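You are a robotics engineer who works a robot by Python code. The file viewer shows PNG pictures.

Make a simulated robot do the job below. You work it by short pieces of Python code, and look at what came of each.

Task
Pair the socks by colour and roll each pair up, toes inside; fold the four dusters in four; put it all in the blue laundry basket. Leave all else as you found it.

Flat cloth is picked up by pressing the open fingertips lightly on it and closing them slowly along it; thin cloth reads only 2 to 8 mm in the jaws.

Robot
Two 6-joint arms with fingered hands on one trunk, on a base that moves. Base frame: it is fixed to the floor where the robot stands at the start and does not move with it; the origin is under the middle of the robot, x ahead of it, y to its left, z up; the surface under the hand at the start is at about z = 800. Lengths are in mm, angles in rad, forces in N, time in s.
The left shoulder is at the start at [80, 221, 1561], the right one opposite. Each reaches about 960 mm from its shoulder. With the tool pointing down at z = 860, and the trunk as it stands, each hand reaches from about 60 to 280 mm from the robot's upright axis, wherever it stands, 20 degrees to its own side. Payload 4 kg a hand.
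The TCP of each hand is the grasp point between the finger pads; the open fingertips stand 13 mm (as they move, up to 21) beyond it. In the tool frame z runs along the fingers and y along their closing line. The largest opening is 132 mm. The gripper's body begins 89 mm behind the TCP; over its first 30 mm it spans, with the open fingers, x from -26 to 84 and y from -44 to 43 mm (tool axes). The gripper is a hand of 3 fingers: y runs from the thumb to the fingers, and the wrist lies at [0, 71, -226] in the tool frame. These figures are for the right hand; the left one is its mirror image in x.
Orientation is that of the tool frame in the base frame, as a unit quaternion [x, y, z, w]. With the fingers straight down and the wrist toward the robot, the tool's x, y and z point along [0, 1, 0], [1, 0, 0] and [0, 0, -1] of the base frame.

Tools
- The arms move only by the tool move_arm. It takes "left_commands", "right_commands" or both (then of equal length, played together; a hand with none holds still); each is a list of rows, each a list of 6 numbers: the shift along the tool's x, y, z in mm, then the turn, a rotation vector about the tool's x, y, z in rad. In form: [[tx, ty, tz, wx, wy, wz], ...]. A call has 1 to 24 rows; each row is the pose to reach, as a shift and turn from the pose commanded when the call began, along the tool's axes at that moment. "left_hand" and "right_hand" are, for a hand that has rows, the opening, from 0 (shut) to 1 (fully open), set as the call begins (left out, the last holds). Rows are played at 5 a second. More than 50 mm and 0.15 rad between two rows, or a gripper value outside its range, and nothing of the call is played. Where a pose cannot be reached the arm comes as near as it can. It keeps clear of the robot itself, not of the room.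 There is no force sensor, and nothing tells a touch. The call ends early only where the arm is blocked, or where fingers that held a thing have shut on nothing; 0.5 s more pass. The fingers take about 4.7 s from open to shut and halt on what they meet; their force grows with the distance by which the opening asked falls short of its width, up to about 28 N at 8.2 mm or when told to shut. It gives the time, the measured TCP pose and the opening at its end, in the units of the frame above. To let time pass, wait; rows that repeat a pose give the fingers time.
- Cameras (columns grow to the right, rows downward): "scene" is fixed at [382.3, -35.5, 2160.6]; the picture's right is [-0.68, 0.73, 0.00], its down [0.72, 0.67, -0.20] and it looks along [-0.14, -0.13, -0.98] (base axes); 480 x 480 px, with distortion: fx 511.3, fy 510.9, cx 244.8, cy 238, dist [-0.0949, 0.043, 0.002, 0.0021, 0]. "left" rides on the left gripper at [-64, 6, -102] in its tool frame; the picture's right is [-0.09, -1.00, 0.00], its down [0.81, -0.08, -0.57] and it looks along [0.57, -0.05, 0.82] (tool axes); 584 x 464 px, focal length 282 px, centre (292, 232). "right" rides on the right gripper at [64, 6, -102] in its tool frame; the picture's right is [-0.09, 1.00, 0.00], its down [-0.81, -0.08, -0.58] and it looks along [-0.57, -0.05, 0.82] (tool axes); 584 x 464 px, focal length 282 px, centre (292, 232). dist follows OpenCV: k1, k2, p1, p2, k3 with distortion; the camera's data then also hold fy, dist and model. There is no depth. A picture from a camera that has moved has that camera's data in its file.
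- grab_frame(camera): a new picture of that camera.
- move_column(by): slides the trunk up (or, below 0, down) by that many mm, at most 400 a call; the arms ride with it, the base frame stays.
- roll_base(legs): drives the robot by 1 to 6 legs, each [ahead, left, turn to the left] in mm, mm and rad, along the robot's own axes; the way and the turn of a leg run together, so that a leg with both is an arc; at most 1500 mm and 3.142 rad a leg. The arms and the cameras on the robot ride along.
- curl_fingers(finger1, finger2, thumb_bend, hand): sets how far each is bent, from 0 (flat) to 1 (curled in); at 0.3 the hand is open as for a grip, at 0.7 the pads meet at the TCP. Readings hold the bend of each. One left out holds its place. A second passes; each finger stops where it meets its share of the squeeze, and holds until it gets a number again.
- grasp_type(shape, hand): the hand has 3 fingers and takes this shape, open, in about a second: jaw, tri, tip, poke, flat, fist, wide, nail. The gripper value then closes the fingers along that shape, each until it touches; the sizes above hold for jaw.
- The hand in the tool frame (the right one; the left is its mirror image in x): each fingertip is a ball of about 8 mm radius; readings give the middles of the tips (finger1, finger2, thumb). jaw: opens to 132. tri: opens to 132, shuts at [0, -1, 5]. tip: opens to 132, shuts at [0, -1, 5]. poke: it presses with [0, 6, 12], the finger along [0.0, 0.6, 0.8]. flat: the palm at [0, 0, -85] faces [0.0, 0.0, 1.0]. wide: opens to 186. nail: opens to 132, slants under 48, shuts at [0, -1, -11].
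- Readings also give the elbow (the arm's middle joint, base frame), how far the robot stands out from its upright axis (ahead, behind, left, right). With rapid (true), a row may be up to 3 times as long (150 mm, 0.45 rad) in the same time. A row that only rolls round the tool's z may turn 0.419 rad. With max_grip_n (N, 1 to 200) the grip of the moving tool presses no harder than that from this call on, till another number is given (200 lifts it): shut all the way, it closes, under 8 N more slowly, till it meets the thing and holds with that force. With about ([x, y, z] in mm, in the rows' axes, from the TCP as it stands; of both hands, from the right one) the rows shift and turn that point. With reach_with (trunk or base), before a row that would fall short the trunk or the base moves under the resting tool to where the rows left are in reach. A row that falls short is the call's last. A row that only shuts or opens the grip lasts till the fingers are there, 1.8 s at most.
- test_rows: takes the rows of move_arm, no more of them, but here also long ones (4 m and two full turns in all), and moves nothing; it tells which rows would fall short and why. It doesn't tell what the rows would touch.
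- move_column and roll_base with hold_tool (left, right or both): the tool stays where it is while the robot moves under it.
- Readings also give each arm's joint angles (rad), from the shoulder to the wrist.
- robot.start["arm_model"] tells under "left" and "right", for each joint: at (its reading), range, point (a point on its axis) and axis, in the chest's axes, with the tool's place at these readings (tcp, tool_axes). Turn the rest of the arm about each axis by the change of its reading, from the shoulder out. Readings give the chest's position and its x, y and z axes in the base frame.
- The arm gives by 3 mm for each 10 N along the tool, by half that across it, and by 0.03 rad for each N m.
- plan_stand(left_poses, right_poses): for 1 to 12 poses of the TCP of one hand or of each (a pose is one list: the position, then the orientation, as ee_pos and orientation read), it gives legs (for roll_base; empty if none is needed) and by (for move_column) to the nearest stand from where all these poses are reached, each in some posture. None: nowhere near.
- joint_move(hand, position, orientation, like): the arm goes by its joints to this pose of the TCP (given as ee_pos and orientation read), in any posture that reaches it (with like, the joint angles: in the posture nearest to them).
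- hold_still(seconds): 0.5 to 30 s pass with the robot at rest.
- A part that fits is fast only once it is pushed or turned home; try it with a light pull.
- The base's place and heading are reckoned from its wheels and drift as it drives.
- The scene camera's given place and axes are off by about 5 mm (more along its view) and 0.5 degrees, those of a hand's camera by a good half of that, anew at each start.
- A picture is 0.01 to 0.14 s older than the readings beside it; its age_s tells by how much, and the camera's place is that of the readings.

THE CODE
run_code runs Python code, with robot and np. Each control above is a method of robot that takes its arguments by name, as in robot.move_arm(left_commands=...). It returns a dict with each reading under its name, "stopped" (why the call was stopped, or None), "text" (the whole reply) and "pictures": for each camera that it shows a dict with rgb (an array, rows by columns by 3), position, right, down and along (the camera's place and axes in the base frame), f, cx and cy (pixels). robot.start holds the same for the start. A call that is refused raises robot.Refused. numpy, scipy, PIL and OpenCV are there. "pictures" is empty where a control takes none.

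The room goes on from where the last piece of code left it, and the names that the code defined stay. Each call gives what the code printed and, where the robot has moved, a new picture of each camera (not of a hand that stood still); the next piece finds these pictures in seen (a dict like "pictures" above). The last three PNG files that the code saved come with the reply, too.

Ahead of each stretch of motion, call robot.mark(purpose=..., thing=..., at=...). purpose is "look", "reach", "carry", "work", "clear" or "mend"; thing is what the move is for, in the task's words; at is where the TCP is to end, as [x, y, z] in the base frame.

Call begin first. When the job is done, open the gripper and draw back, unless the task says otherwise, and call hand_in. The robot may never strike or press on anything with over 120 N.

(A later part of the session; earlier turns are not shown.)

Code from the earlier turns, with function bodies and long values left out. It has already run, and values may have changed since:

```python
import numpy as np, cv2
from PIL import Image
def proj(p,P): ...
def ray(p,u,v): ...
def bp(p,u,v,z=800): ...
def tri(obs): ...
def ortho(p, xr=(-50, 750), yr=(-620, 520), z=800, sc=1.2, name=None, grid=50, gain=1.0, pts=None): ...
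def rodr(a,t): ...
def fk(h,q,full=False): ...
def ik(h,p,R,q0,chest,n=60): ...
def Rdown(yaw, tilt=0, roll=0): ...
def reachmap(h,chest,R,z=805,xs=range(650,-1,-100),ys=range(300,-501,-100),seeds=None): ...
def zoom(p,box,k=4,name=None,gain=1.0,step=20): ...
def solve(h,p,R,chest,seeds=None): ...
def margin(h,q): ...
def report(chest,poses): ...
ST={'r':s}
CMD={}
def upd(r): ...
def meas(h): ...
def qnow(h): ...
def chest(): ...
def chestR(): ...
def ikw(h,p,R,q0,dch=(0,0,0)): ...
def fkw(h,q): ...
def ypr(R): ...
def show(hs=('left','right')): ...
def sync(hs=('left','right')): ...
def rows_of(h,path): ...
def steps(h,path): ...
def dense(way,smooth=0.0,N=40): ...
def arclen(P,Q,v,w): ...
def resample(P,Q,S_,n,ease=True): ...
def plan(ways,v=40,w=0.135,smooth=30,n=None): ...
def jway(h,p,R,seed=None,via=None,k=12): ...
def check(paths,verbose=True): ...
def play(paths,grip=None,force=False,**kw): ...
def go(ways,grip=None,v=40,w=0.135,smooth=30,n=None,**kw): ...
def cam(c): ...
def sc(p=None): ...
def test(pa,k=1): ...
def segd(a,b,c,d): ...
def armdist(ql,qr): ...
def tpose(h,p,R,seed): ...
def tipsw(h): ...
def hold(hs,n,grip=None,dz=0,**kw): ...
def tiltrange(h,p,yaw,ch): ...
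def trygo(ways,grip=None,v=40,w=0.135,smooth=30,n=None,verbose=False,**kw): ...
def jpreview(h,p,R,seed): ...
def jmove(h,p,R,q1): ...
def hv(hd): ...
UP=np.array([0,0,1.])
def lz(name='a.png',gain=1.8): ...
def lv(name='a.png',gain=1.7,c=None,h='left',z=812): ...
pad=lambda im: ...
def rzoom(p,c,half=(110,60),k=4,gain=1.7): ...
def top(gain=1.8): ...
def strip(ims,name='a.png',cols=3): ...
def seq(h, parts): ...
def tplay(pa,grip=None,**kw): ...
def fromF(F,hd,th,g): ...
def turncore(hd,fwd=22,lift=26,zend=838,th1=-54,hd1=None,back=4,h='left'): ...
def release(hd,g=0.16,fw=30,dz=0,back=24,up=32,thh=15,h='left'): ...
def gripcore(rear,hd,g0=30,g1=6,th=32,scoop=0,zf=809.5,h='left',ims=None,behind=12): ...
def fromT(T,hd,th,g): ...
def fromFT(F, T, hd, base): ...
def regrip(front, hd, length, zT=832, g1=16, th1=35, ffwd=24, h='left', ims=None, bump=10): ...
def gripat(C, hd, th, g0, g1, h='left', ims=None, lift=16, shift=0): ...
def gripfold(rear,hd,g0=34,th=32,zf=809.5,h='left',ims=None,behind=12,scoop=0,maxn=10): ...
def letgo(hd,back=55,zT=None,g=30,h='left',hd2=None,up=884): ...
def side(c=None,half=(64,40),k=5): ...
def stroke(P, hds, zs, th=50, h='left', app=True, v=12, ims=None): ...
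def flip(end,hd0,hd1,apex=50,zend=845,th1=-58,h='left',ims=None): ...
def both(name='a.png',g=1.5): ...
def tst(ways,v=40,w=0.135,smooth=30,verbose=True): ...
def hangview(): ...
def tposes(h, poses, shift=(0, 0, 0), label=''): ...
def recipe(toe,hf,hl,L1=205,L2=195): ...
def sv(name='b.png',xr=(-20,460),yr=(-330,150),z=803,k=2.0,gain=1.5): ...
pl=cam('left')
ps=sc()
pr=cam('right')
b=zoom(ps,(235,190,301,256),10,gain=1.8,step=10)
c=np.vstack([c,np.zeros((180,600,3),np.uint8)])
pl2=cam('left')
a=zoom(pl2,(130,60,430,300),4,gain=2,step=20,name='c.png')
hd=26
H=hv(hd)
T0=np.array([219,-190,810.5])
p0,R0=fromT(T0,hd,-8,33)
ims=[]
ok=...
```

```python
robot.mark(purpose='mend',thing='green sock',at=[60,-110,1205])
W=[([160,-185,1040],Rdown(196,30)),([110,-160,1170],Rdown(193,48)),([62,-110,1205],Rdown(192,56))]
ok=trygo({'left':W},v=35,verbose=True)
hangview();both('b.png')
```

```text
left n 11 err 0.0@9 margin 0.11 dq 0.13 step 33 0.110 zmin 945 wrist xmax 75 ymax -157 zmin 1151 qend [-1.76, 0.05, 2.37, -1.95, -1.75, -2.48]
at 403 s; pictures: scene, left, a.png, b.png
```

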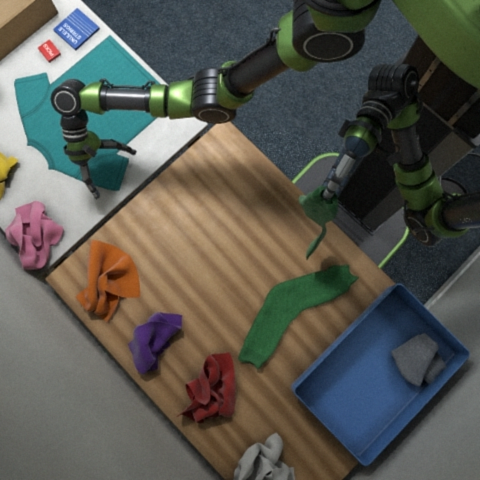

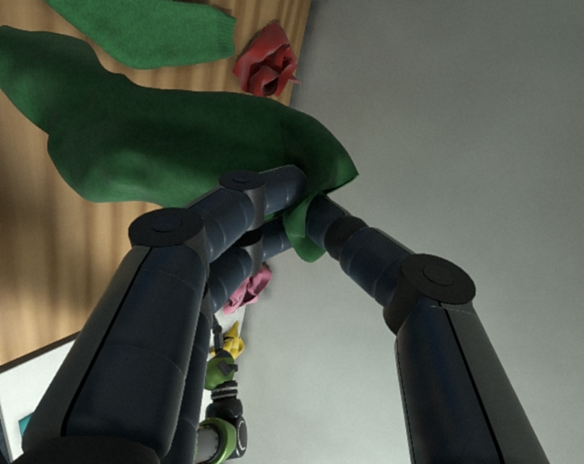

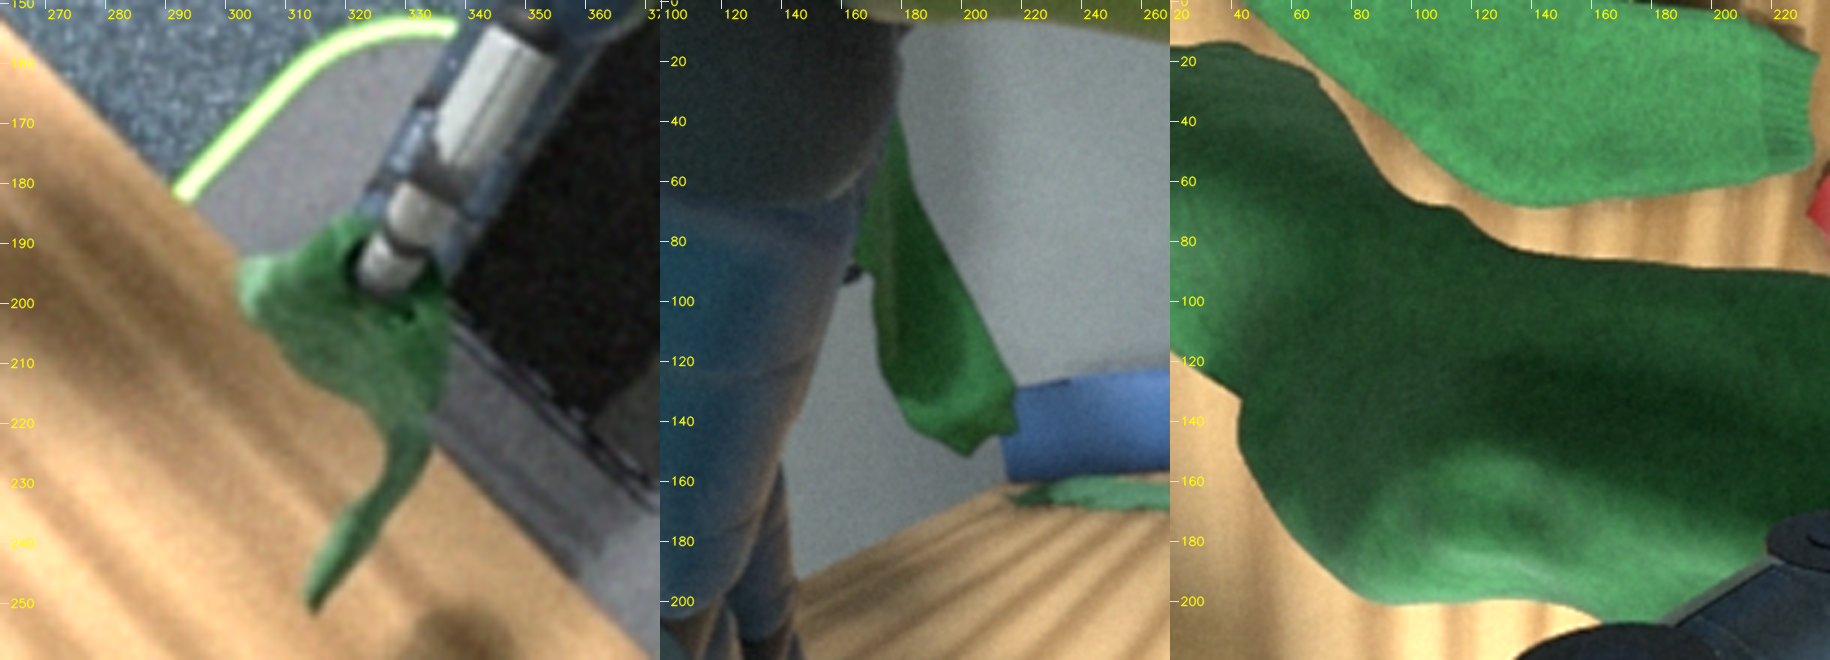

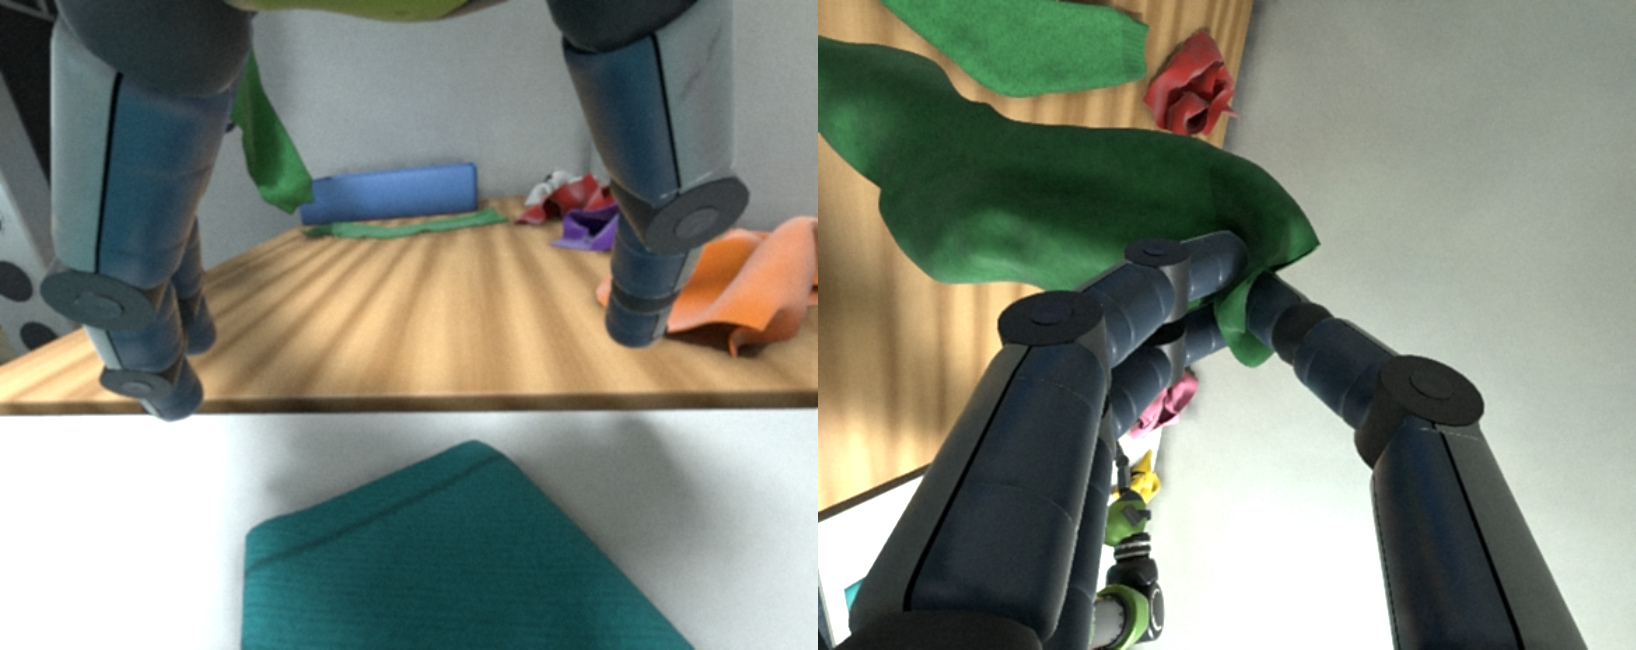

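```python
hangview()
```

```text
at 406 s; pictures: a.png
```

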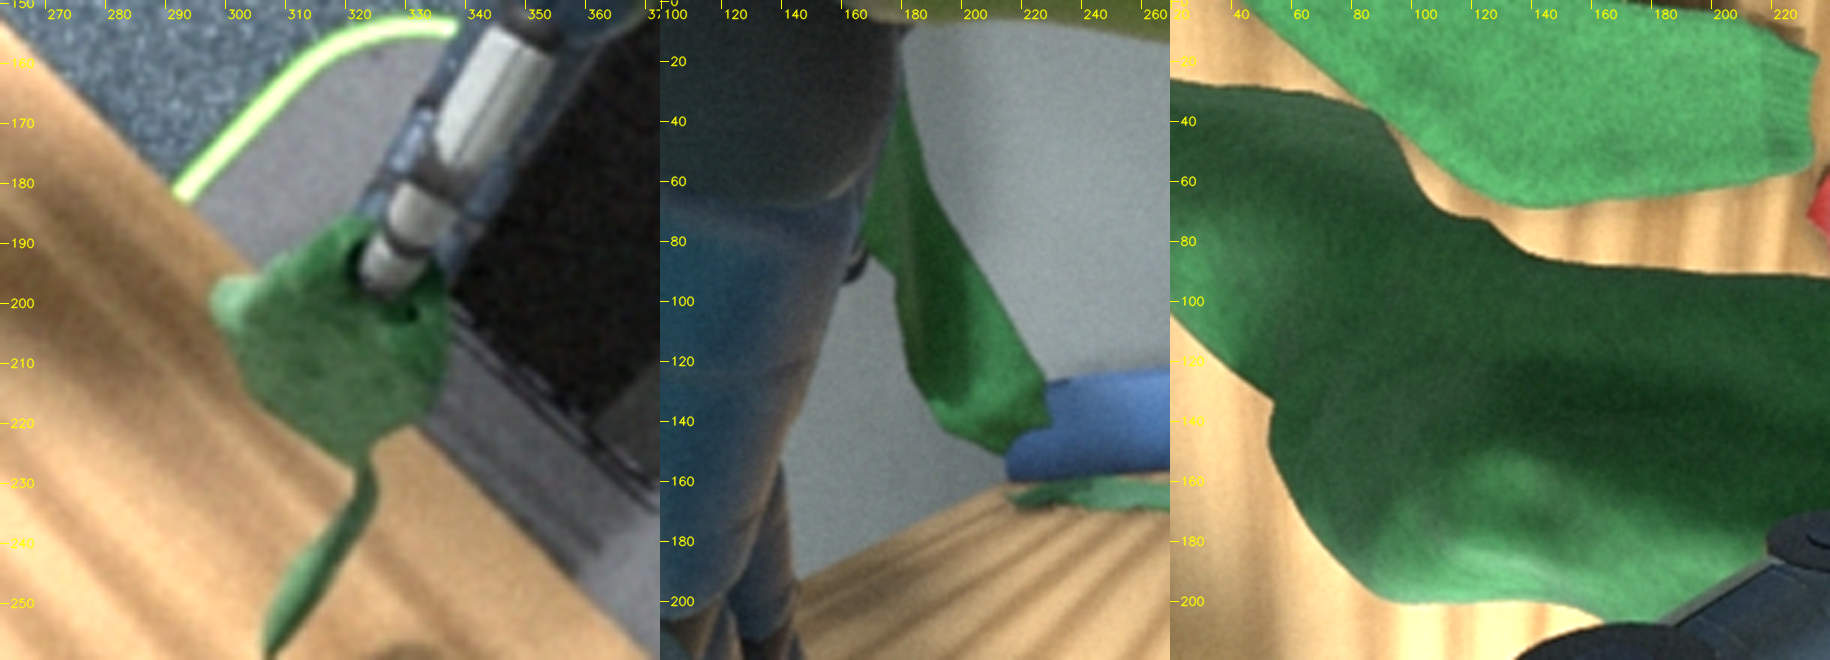

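```python
hangview()
ps=sc();pr=cam('right')
print(tri([(ps,307,259),(pr,583-229,463-140)]))
print(tri([(ps,315,244),(pr,583-214,463-151)]))
print(tri([(ps,324,231),(pr,583-191,463-140)]))
```

```text
(array([125.05399295, -52.94529688, 871.58453699]), [array([-1.3,  2.4]), array([3.2, 0.3])])
(array([ 83.55159858, -62.27197804, 853.18184309]), [array([-2.1,  4.5]), array([6. , 0.7])])
(array([ 43.88050349, -67.99824561, 880.14674565]), [array([-1.2,  3. ]), array([4. , 0.6])])
at 406 s; pictures: a.png
```

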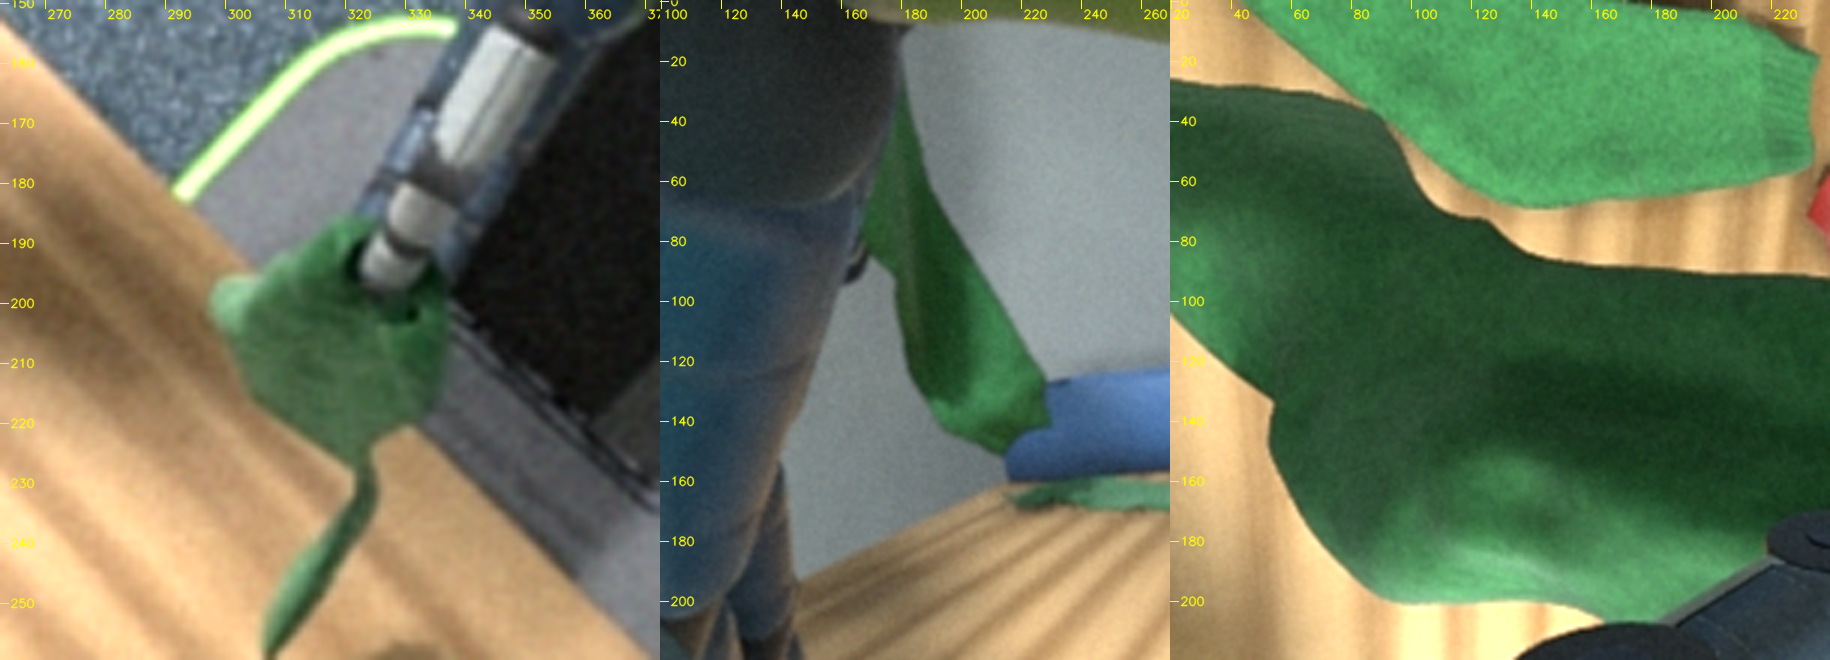

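```python
for yw,t in ((220,58),(212,58),(205,58),(220,45)):
    W=[([52,-15,1192],Rdown(yw,t)),([56,-5,1160],Rdown(yw,t)),([125,-38,1088],Rdown(yw-6,t-10)),([215,-42,1000],Rdown(205,28))]
    print(yw,t);tst({'left':W},22)
```

```text
220 58
left n 18 err 8.4@6 margin 0.00 dq 0.10 step 21 0.106 zmin 1000 wrist xmax 62 ymax -113 zmin 1166 qend [-1.01, -0.13, 2.2, -1.18, -1.65, -2.08]
    ['left hand would fall short: row 7, 8, 9 (row 7: joint 5 at its end (1 is at the shoulder); short by 21.0 mm and 0.017 rad; another posture of the arm reaches the last pose; with reach_with the robot l']
212 58
left n 18 err 0.3@0 margin 0.02 dq 0.09 step 21 0.079 zmin 1000 wrist xmax 62 ymax -113 zmin 1166 qend [-1.01, -0.13, 2.2, -1.18, -1.65, -2.08]
    ['every row is in reach']
205 58
left n 18 err 0.2@17 margin 0.07 dq 0.09 step 21 0.060 zmin 1000 wrist xmax 62 ymax -103 zmin 1166 qend [-1.01, -0.13, 2.2, -1.18, -1.65, -2.08]
    ['every row is in reach']
220 45
left n 18 err 29.5@6 margin 0.00 dq 0.10 step 21 0.113 zmin 1000 wrist xmax 62 ymax -113 zmin 1166 qend [-1.01, -0.13, 2.2, -1.18, -1.65, -2.08]
    ['left hand would fall short: row 5, 6, 7, 8, 9, 10, 11, 12, 13 (row 5: joint 5 at its end (1 is at the shoulder); short by 10.0 mm and 0.052 rad; another posture of the arm reaches the last pose; with ']
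at 406 s; pictures: scene
```

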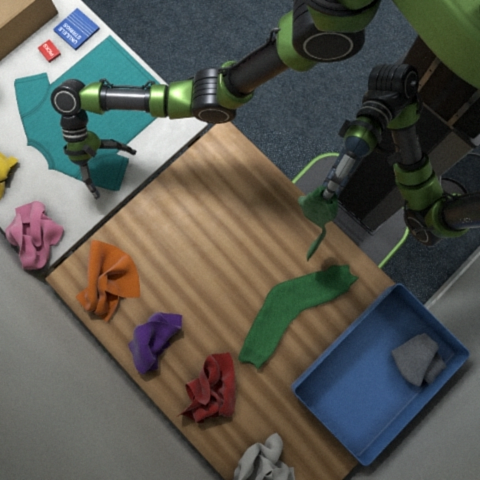

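```python
robot.mark(purpose='mend',thing='green sock',at=[215,-42,1000])
W=[([46,-14,1190],Rdown(209,59)),([50,-8,1158],Rdown(209,59)),([120,-42,1090],Rdown(208,49)),([210,-44,1003],Rdown(204,28))]
ok=trygo({'left':W},v=20,smooth=20,verbose=True)
sv(yr=(-200,200),k=2.2);both()
```

```text
left n 19 err 0.3@18 margin 0.03 dq 0.09 step 20 0.061 zmin 1003 wrist xmax 56 ymax -112 zmin 1169 qend [-1.03, -0.13, 2.21, -1.18, -1.66, -2.09]
at 411 s; pictures: scene, left, b.png, a.png
```

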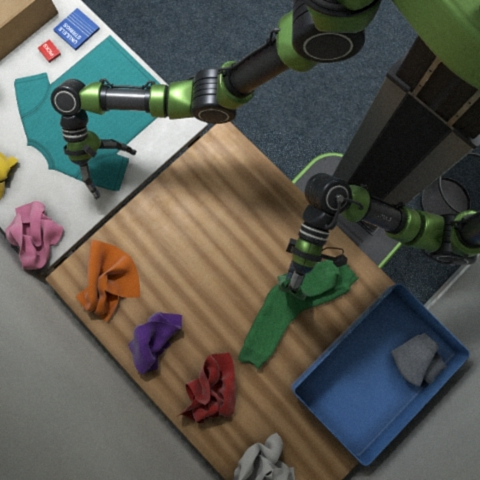

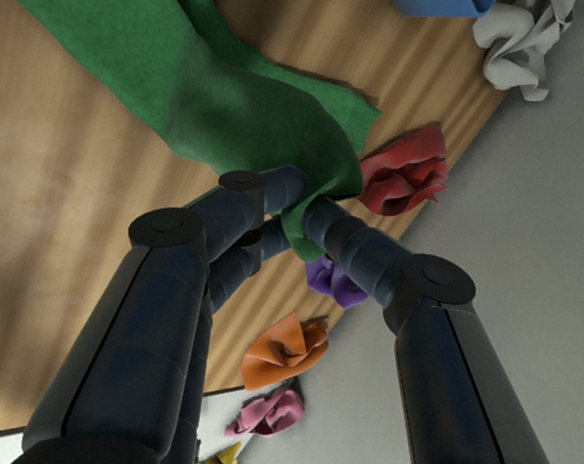

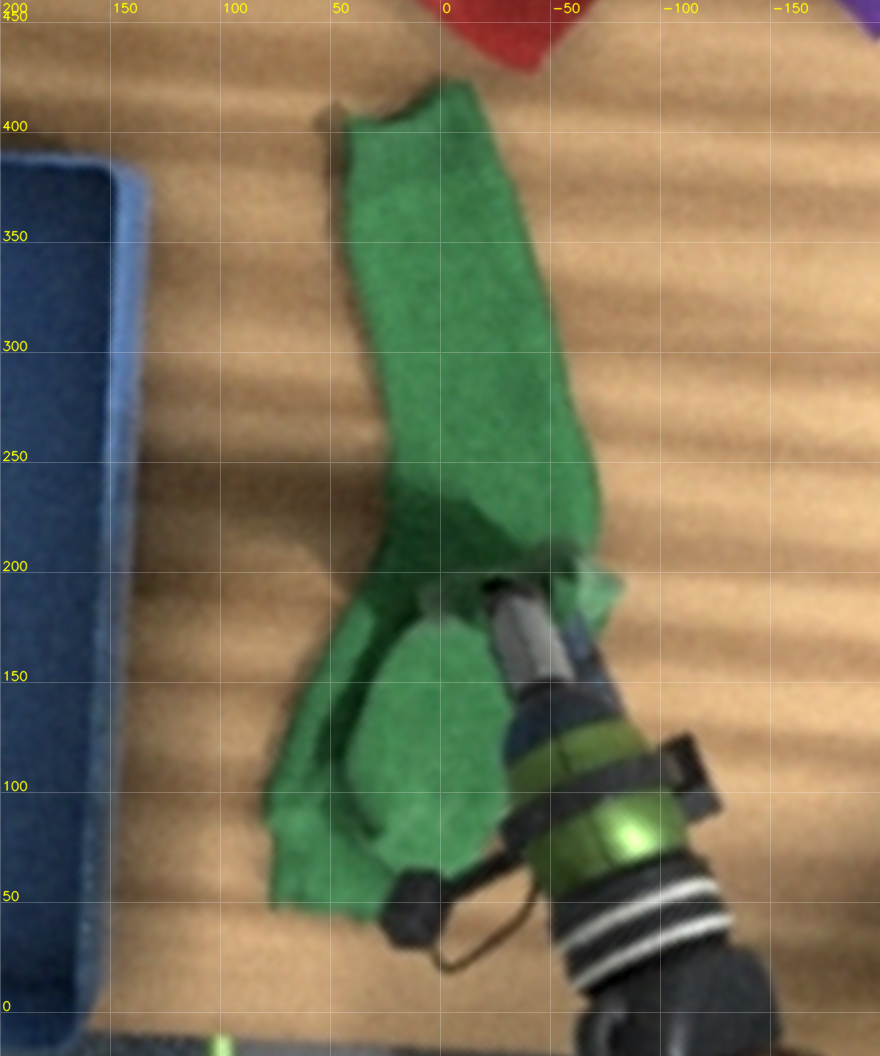

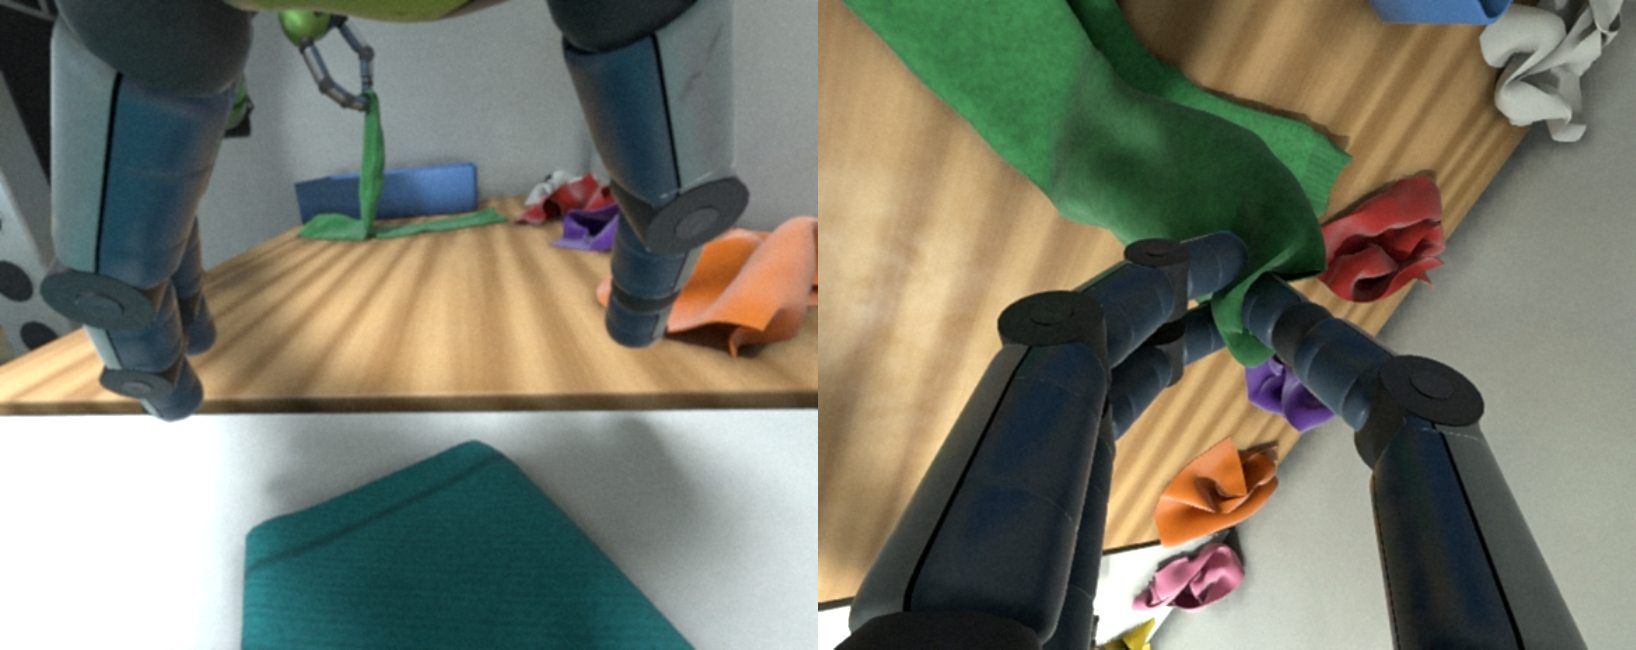

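```python
robot.mark(purpose='mend',thing='green sock',at=[404,14,838])
ok=trygo({'left':[([250,-12,985],Rdown(203,20)),([325,4,908],Rdown(202,0)),([404,16,838],Rdown(200,-20))]},v=22,smooth=20)
sv(yr=(-200,200),k=2.2);both()
```

```text
at 414 s; pictures: scene, left, b.png, a.png
```

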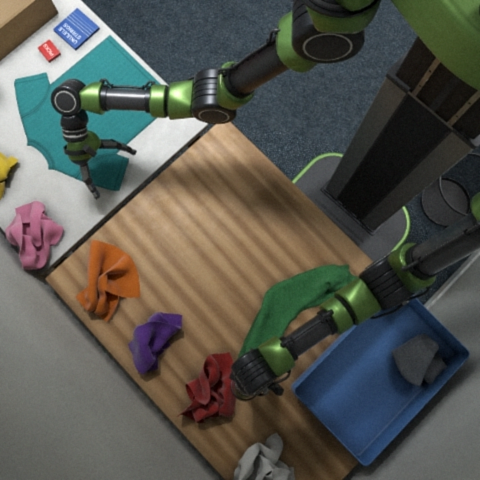

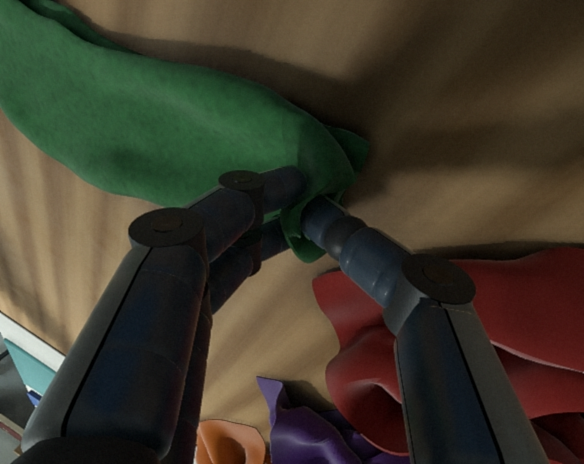

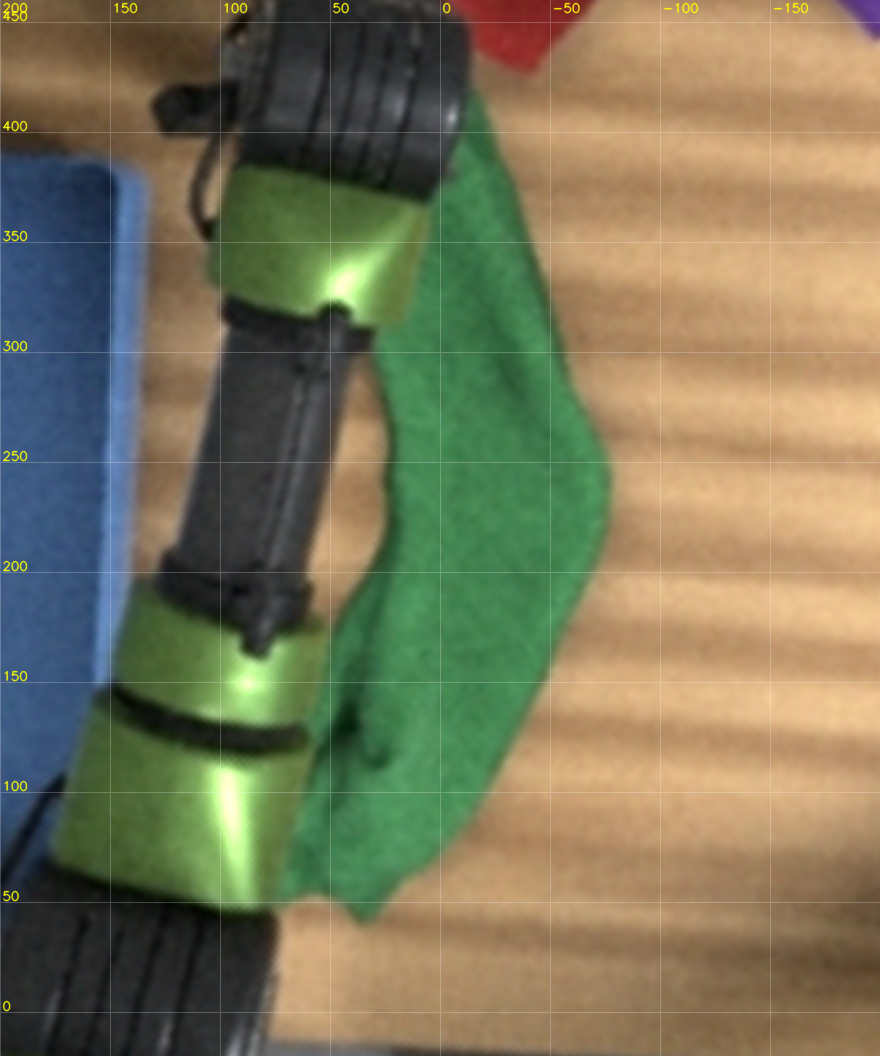

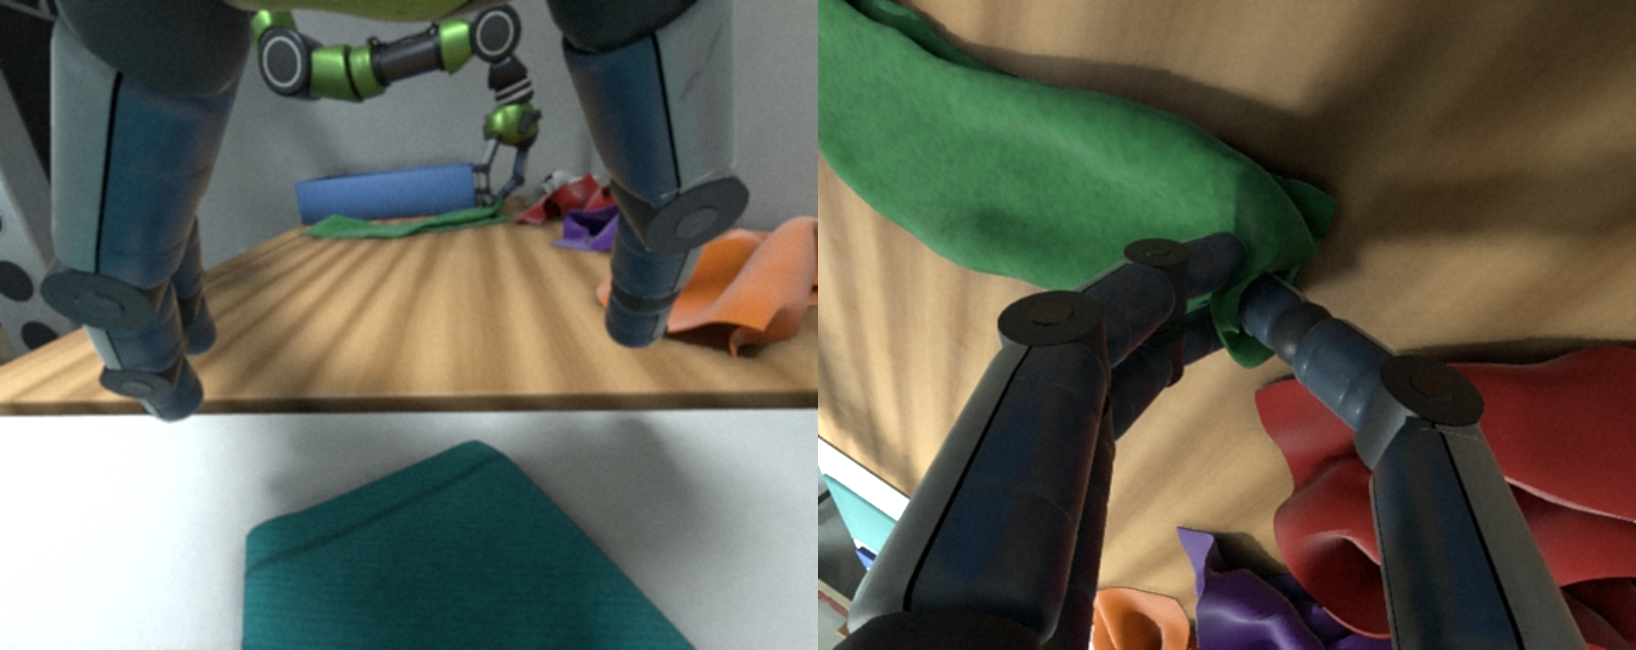

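```python
robot.mark(purpose='clear',thing='green socks',at=[414,20,880])
p=CMD['left'][0].copy();H=hv(18)
rows=[(p+H*d+UP*z,Rdown(200,t)) for d,z,t in ((1,-4,-20),(3,-6,-19),(6,-6,-18),(9,-5,-16),(12,2,-13),(13,16,-9))]
ok=tplay({'left':rows},{'left':32/132})
robot.mark(purpose='reach',thing='green socks',at=[75,25,885])
ok=ok and trygo({'left':[([395,14,900],Rdown(198,-3)),([200,-5,905],Rdown(180,6)),([78,22,885],Rdown(166,10))]},v=42,verbose=True)
lv('a.png',z=808);sv(yr=(-200,200),k=2.2)
```

```text
left n 10 err 0.2@8 margin 0.19 dq 0.19 step 41 0.083 zmin 876 wrist xmax 362 ymax 48 zmin 1095 qend [-0.95, -0.72, 2.37, -0.63, -1.01, -2.27]
at 419 s; pictures: scene, left, a.png, b.png
```

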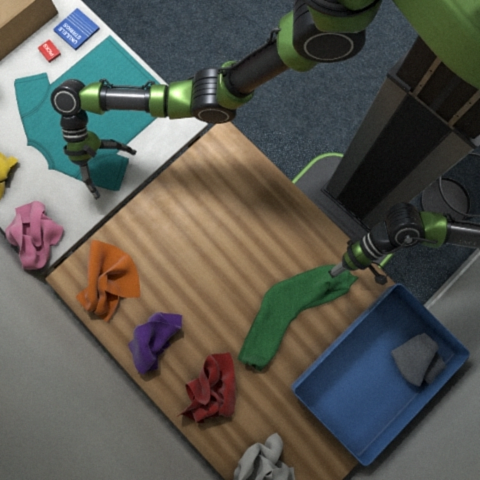

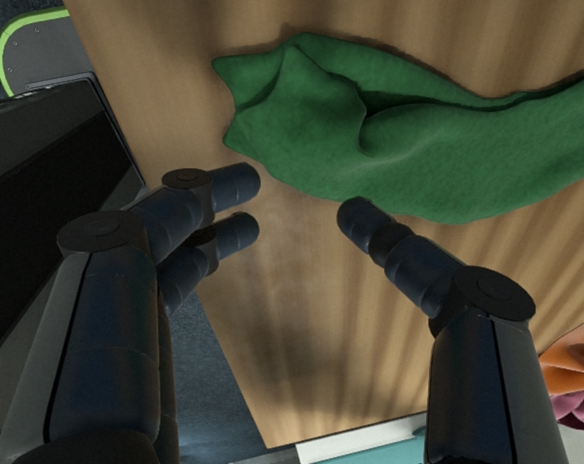

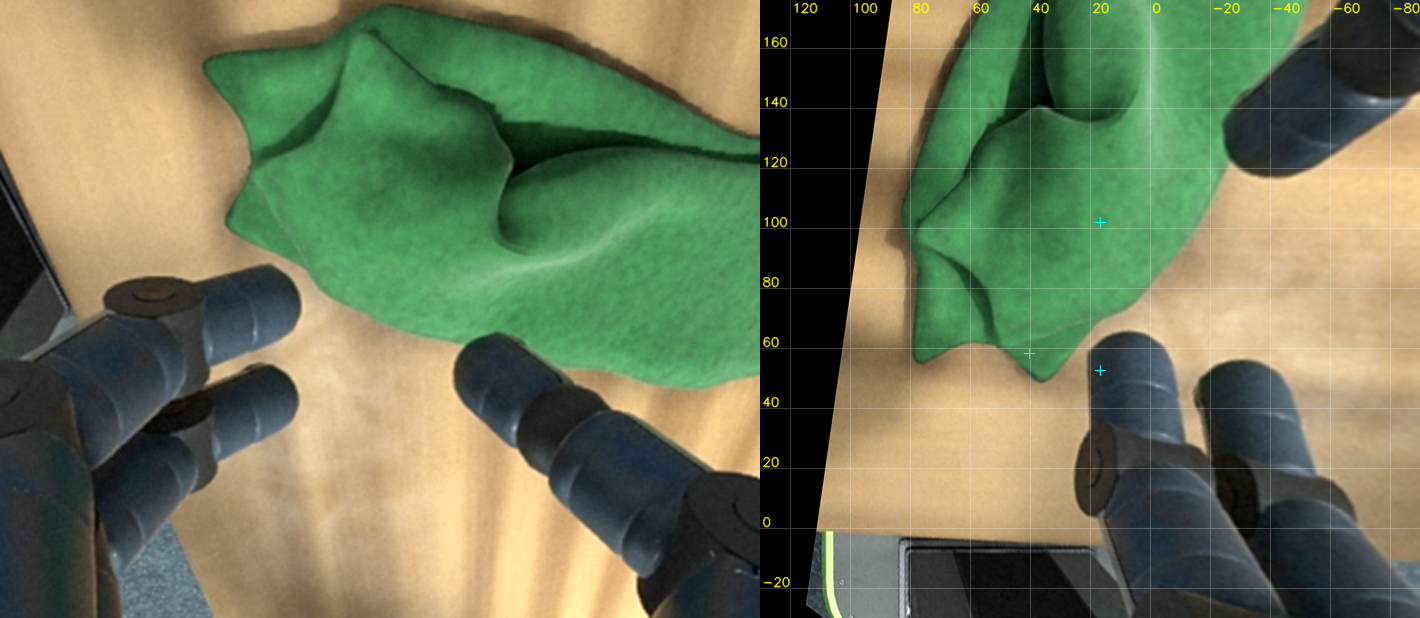

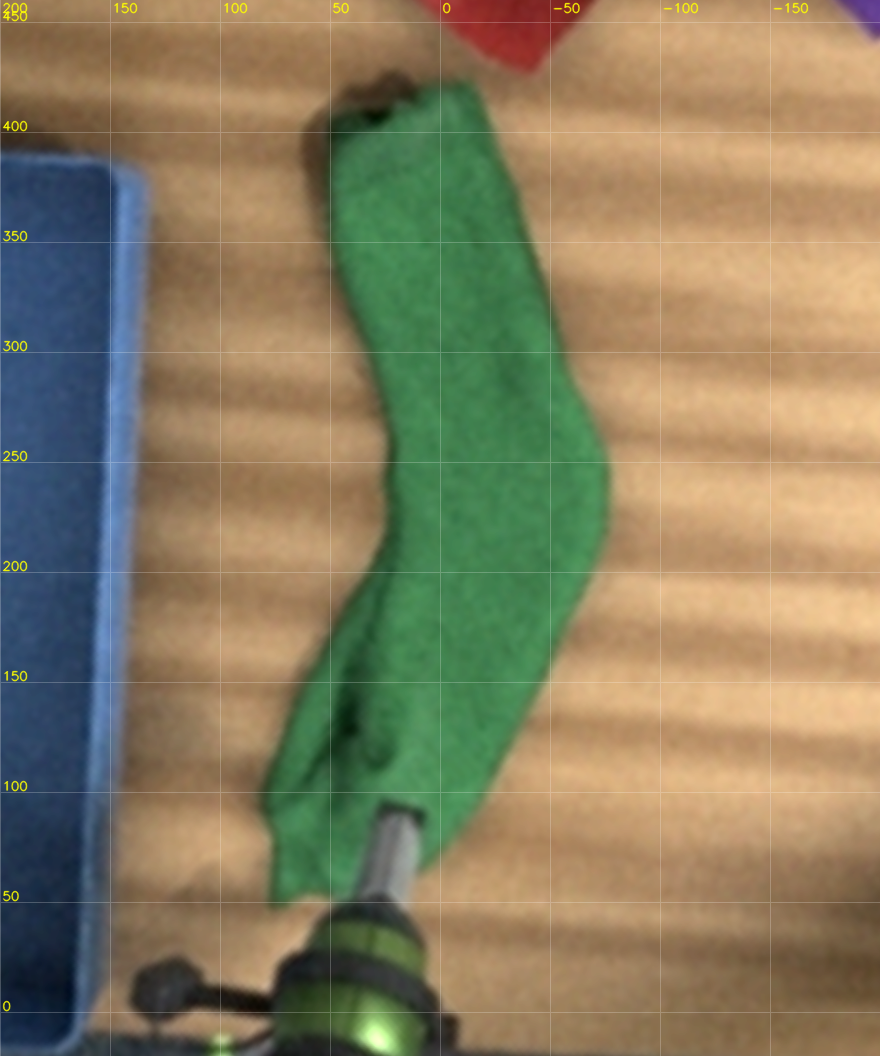

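```python
CL=np.array([[55,53],[100,33],[150,9],[200,-17],[235,-27],[265,-24],[300,-13],[350,3],[412,17]],float)
def mkcl(CL):
    s=np.r_[0,np.cumsum(np.linalg.norm(np.diff(CL,axis=0),axis=1))]
    P=lambda t:np.array([np.interp(t,s,CL[:,0]),np.interp(t,s,CL[:,1])])
    def Hd(t):
        d=P(min(t+30,s[-1]))-P(max(t-30,0));return np.degrees(np.arctan2(d[1],d[0]))
    return P,Hd,s[-1]
cP,cH,cL=mkcl(CL);print(cL)
def recipe2(dh=0):
    out=[]
    for s0,s1,th,t1 in ((0,100,10,-52),(45,160,30,-60),(100,215,32,-58),(170,285,32,-58),(245,360,32,-58)):
        hd=cH(s0+20)+dh;out.append(fromF(np.r_[cP(s0),810],hd,th,36))
        out.append((np.r_[cP((s0+s1)/2),870],Rdown(cH((s0+s1)/2)+180+dh,-30)))
        hd=cH(s1-20)+dh;out.append((np.r_[cP(s1),845],Rdown(hd+180,t1)))
        out.append((np.r_[cP(s1),880]-30*hv(hd),Rdown(hd+180,0)))
    return out
for sh in ((0,0,0),(0,40,0),(30,40,0),(0,0,-60),(0,0,60)):
    P=recipe2()
    tposes('left',P[:12],sh,str(sh)+' A')
    tposes('left',[([230,0,950],Rdown(185,10))]+P[12:],sh,str(sh)+' B')
```

```text
380.3586610062133
(0, 0, 0) A 0/0.31 21/0.00 30/0.00 11/0.00 0/0.36 31/0.00 31/0.00 18/0.00 0/0.48 14/0.00 0/0.12 0/0.33 ['left hand would fall short: row 2, 3, 4, 6, 7, 8, 10 (row 2: joint 6 at its end (1 is at the shoulder); short by 23.0 mm and 0.279 rad; another posture of the arm reaches the last pose; with reach_with the robot looks for a place ']
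(0, 0, 0) B 0/0.29 0/0.66 0/0.33 0/0.35 0/0.62 0/0.88 0/0.39 37/0.23 0/0.48 ['left hand would fall short: row 8 (row 8: the arm is stretched; short by 13.0 mm and 0.087 rad; another posture of the arm reaches the last pose; with reach_with the robot looks for a place from which the rows are in reach)']
(0, 40, 0) A 0/0.40 0/0.04 4/0.00 0/0.14 0/0.44 2/0.00 9/0.00 0/0.08 0/0.55 0/0.04 0/0.18 0/0.43 ['left hand would fall short: row 7 (row 7: joint 6 at its end (1 is at the shoulder); short by 24.0 mm and 0.209 rad; another posture of the arm reaches the last pose; with reach_with the robot looks for a place from which the rows']
(0, 40, 0) B 0/0.36 0/0.71 0/0.33 0/0.41 0/0.58 0/0.85 0/0.40 45/0.00 805/0.00 ['left hand would fall short: row 8 (row 8: the arm is stretched; short by 15.0 mm and 0.122 rad; another posture of the arm reaches the last pose; with reach_with the robot looks for a place from which the rows are in reach)']
(30, 40, 0) A 0/0.38 0/0.10 0/0.03 0/0.25 0/0.40 0/0.04 0/0.00 0/0.16 0/0.50 0/0.08 0/0.21 0/0.48 ['every row is in reach']
(30, 40, 0) B 0/0.30 0/0.68 0/0.31 0/0.31 0/0.55 0/0.79 0/0.36 23/0.06 813/0.00 ['left hand would fall short: row 8 (row 8: the arm is stretched; short by 6.0 mm and 0.035 rad; another posture of the arm reaches the last pose; with reach_with the robot looks for a place from which the rows are in reach)']
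(0, 0, -60) A 0/0.18 22/0.00 36/0.00 15/0.00 0/0.29 32/0.00 36/0.00 21/0.00 0/0.21 15/0.00 0/0.04 0/0.27 ['left hand would fall short: row 2, 3, 4, 6, 7, 8, 9, 10 (row 2: joint 6 at its end (1 is at the shoulder); short by 28.0 mm and 0.349 rad; another posture of the arm reaches the last pose; with reach_with the robot looks for a pla']
(0, 0, -60) B 0/0.17 0/0.47 0/0.16 0/0.15 0/0.46 0/0.69 0/0.23 10/0.10 241/0.00 ['left hand would fall short: row 8 (row 8: the arm is stretched; short by 3.0 mm and 0.017 rad; another posture of the arm reaches the last pose; with reach_with the robot looks for a place from which the rows are in reach)']
(0, 0, 60) A 0/0.42 20/0.00 31/0.00 6/0.00 0/0.43 31/0.00 32/0.00 14/0.00 82/0.00 13/0.00 0/0.10 0/0.39 ['left hand would fall short: row 2, 3, 4, 6, 7, 8, 9, 10 (row 2: joint 6 at its end (1 is at the shoulder); short by 21.0 mm and 0.262 rad; another posture of the arm reaches the last pose; with reach_with the robot looks for a pla']
(0, 0, 60) B 0/0.44 0/0.76 0/0.43 11/0.00 1306/0.00 1069/0.00 927/0.00 1080/0.00 1126/0.00 ['left hand would fall short: row 8, 9 (row 8: the arm is stretched; short by 26.0 mm and 0.192 rad; another posture of the arm reaches the last pose; with reach_with the robot looks for a place from which the rows are in reach)']
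at 419 s; pictures: scene
```

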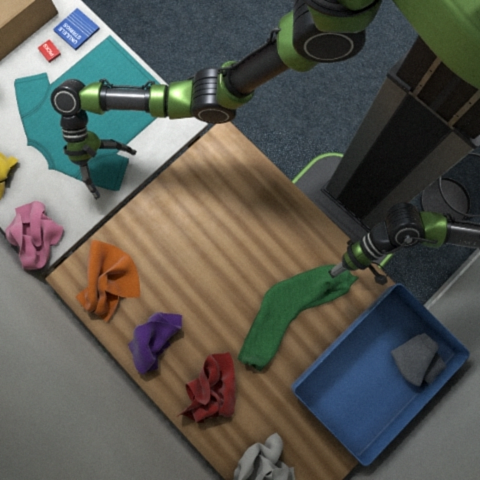

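```python
ps=sc()
ortho(ps,xr=(-600,200),yr=(-450,650),z=280,sc=1.1,name='a.png',gain=2.5)
print(ST['r']['text'][-1500:])
for sh in ((55,60,0),(60,50,0),(55,70,0)):
    P=recipe2()
    tposes('left',P[:12],sh,str(sh)+' A')
    tposes('left',[([230,0,950],Rdown(185,10))]+P[12:],sh,str(sh)+' B')
```

```text
t: 418.8
left_ee_pos: [77.7, 22.7, 885.8]
left_orientation: [-0.613, 0.786, -0.069, 0.054]
left_finger_gap: 31.5
left_shape: jaw
left_bend: [0.6, 0.6, 0.61]
left_fingertips: [[-12.3, 24.4, 4.7], [12.2, 24.1, 4.8], [0.3, -24.5, 4.2]]
left_joint angles: [-0.951, -0.735, 0.0, 2.381, -0.632, -1.009, -2.265]
left_elbow: [-228.0, 331.0, 1108.1]
right_ee_pos: [299.8, -587.1, 867.3]
right_orientation: [0.721, -0.636, -0.218, -0.168]
right_finger_gap: 131.0
right_shape: jaw
right_bend: [0.3, 0.3, 0.31]
right_fingertips: [[11.8, 74.0, 4.8], [-11.8, 73.3, 5.1], [0.1, -75.7, 4.0]]
right_joint angles: [0.869, 0.475, 0.0, 1.11, 0.833, -1.592, 2.363]
right_elbow: [31.0, -450.0, 1095.0]
left joints allow a turn about the tool's z of: [0.349, -1.222]
trunk travel left (down, up): [-664.0, 176.0]
robot x, y, heading: [-179.0, -70.5, -0.004]
stands out: [570.0, 290.0, 480.0, 710.0]
chest position: [-178.2, -73.2, 1411.4]
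chest axes: [[1.0, -0.0037, -0.0012], [0.0037, 1.0, 0.0009], [0.0012, -0.0009, 1.0]]
(55, 60, 0) A 0/0.39 0/0.21 0/0.11 0/0.25 0/0.32 0/0.13 0/0.07 0/0.29 0/0.51 0/0.16 0/0.20 0/0.48 ['every row is in reach']
(55, 60, 0) B 0/0.30 0/0.69 0/0.29 0/0.27 0/0.50 0/0.69 0/0.34 1/0.18 0/0.64 ['every row is in reach']
(60, 50, 0) A 0/0.38 0/0.20 0/0.10 0/0.23 0/0.28 0/0.12 0/0.06 0/0.28 0/0.49 0/0.15 0/0.18 0/0.46 ['every row is in reach']
(60, 50, 0) B 0/0.27 0/0.67 0/0.29 0/0.26 0/0.51 0/0.70 0/0.33 0/0.32 0/0.63 ['every row is in reach']
(55, 70, 0) A 0/0.40 0/0.24 0/0.13 0/0.26 0/0.32 0/0.16 0/0.09 0/0.31 0/0.54 0/0.18 0/0.21 0/0.50 ['every row is in reach']
(55, 70, 0) B 0/0.32 0/0.71 0/0.29 0/0.29 0/0.49 0/0.68 0/0.34 3/0.24 0/0.63 ['every row is in reach']
at 419 s; pictures: scene, a.png
```

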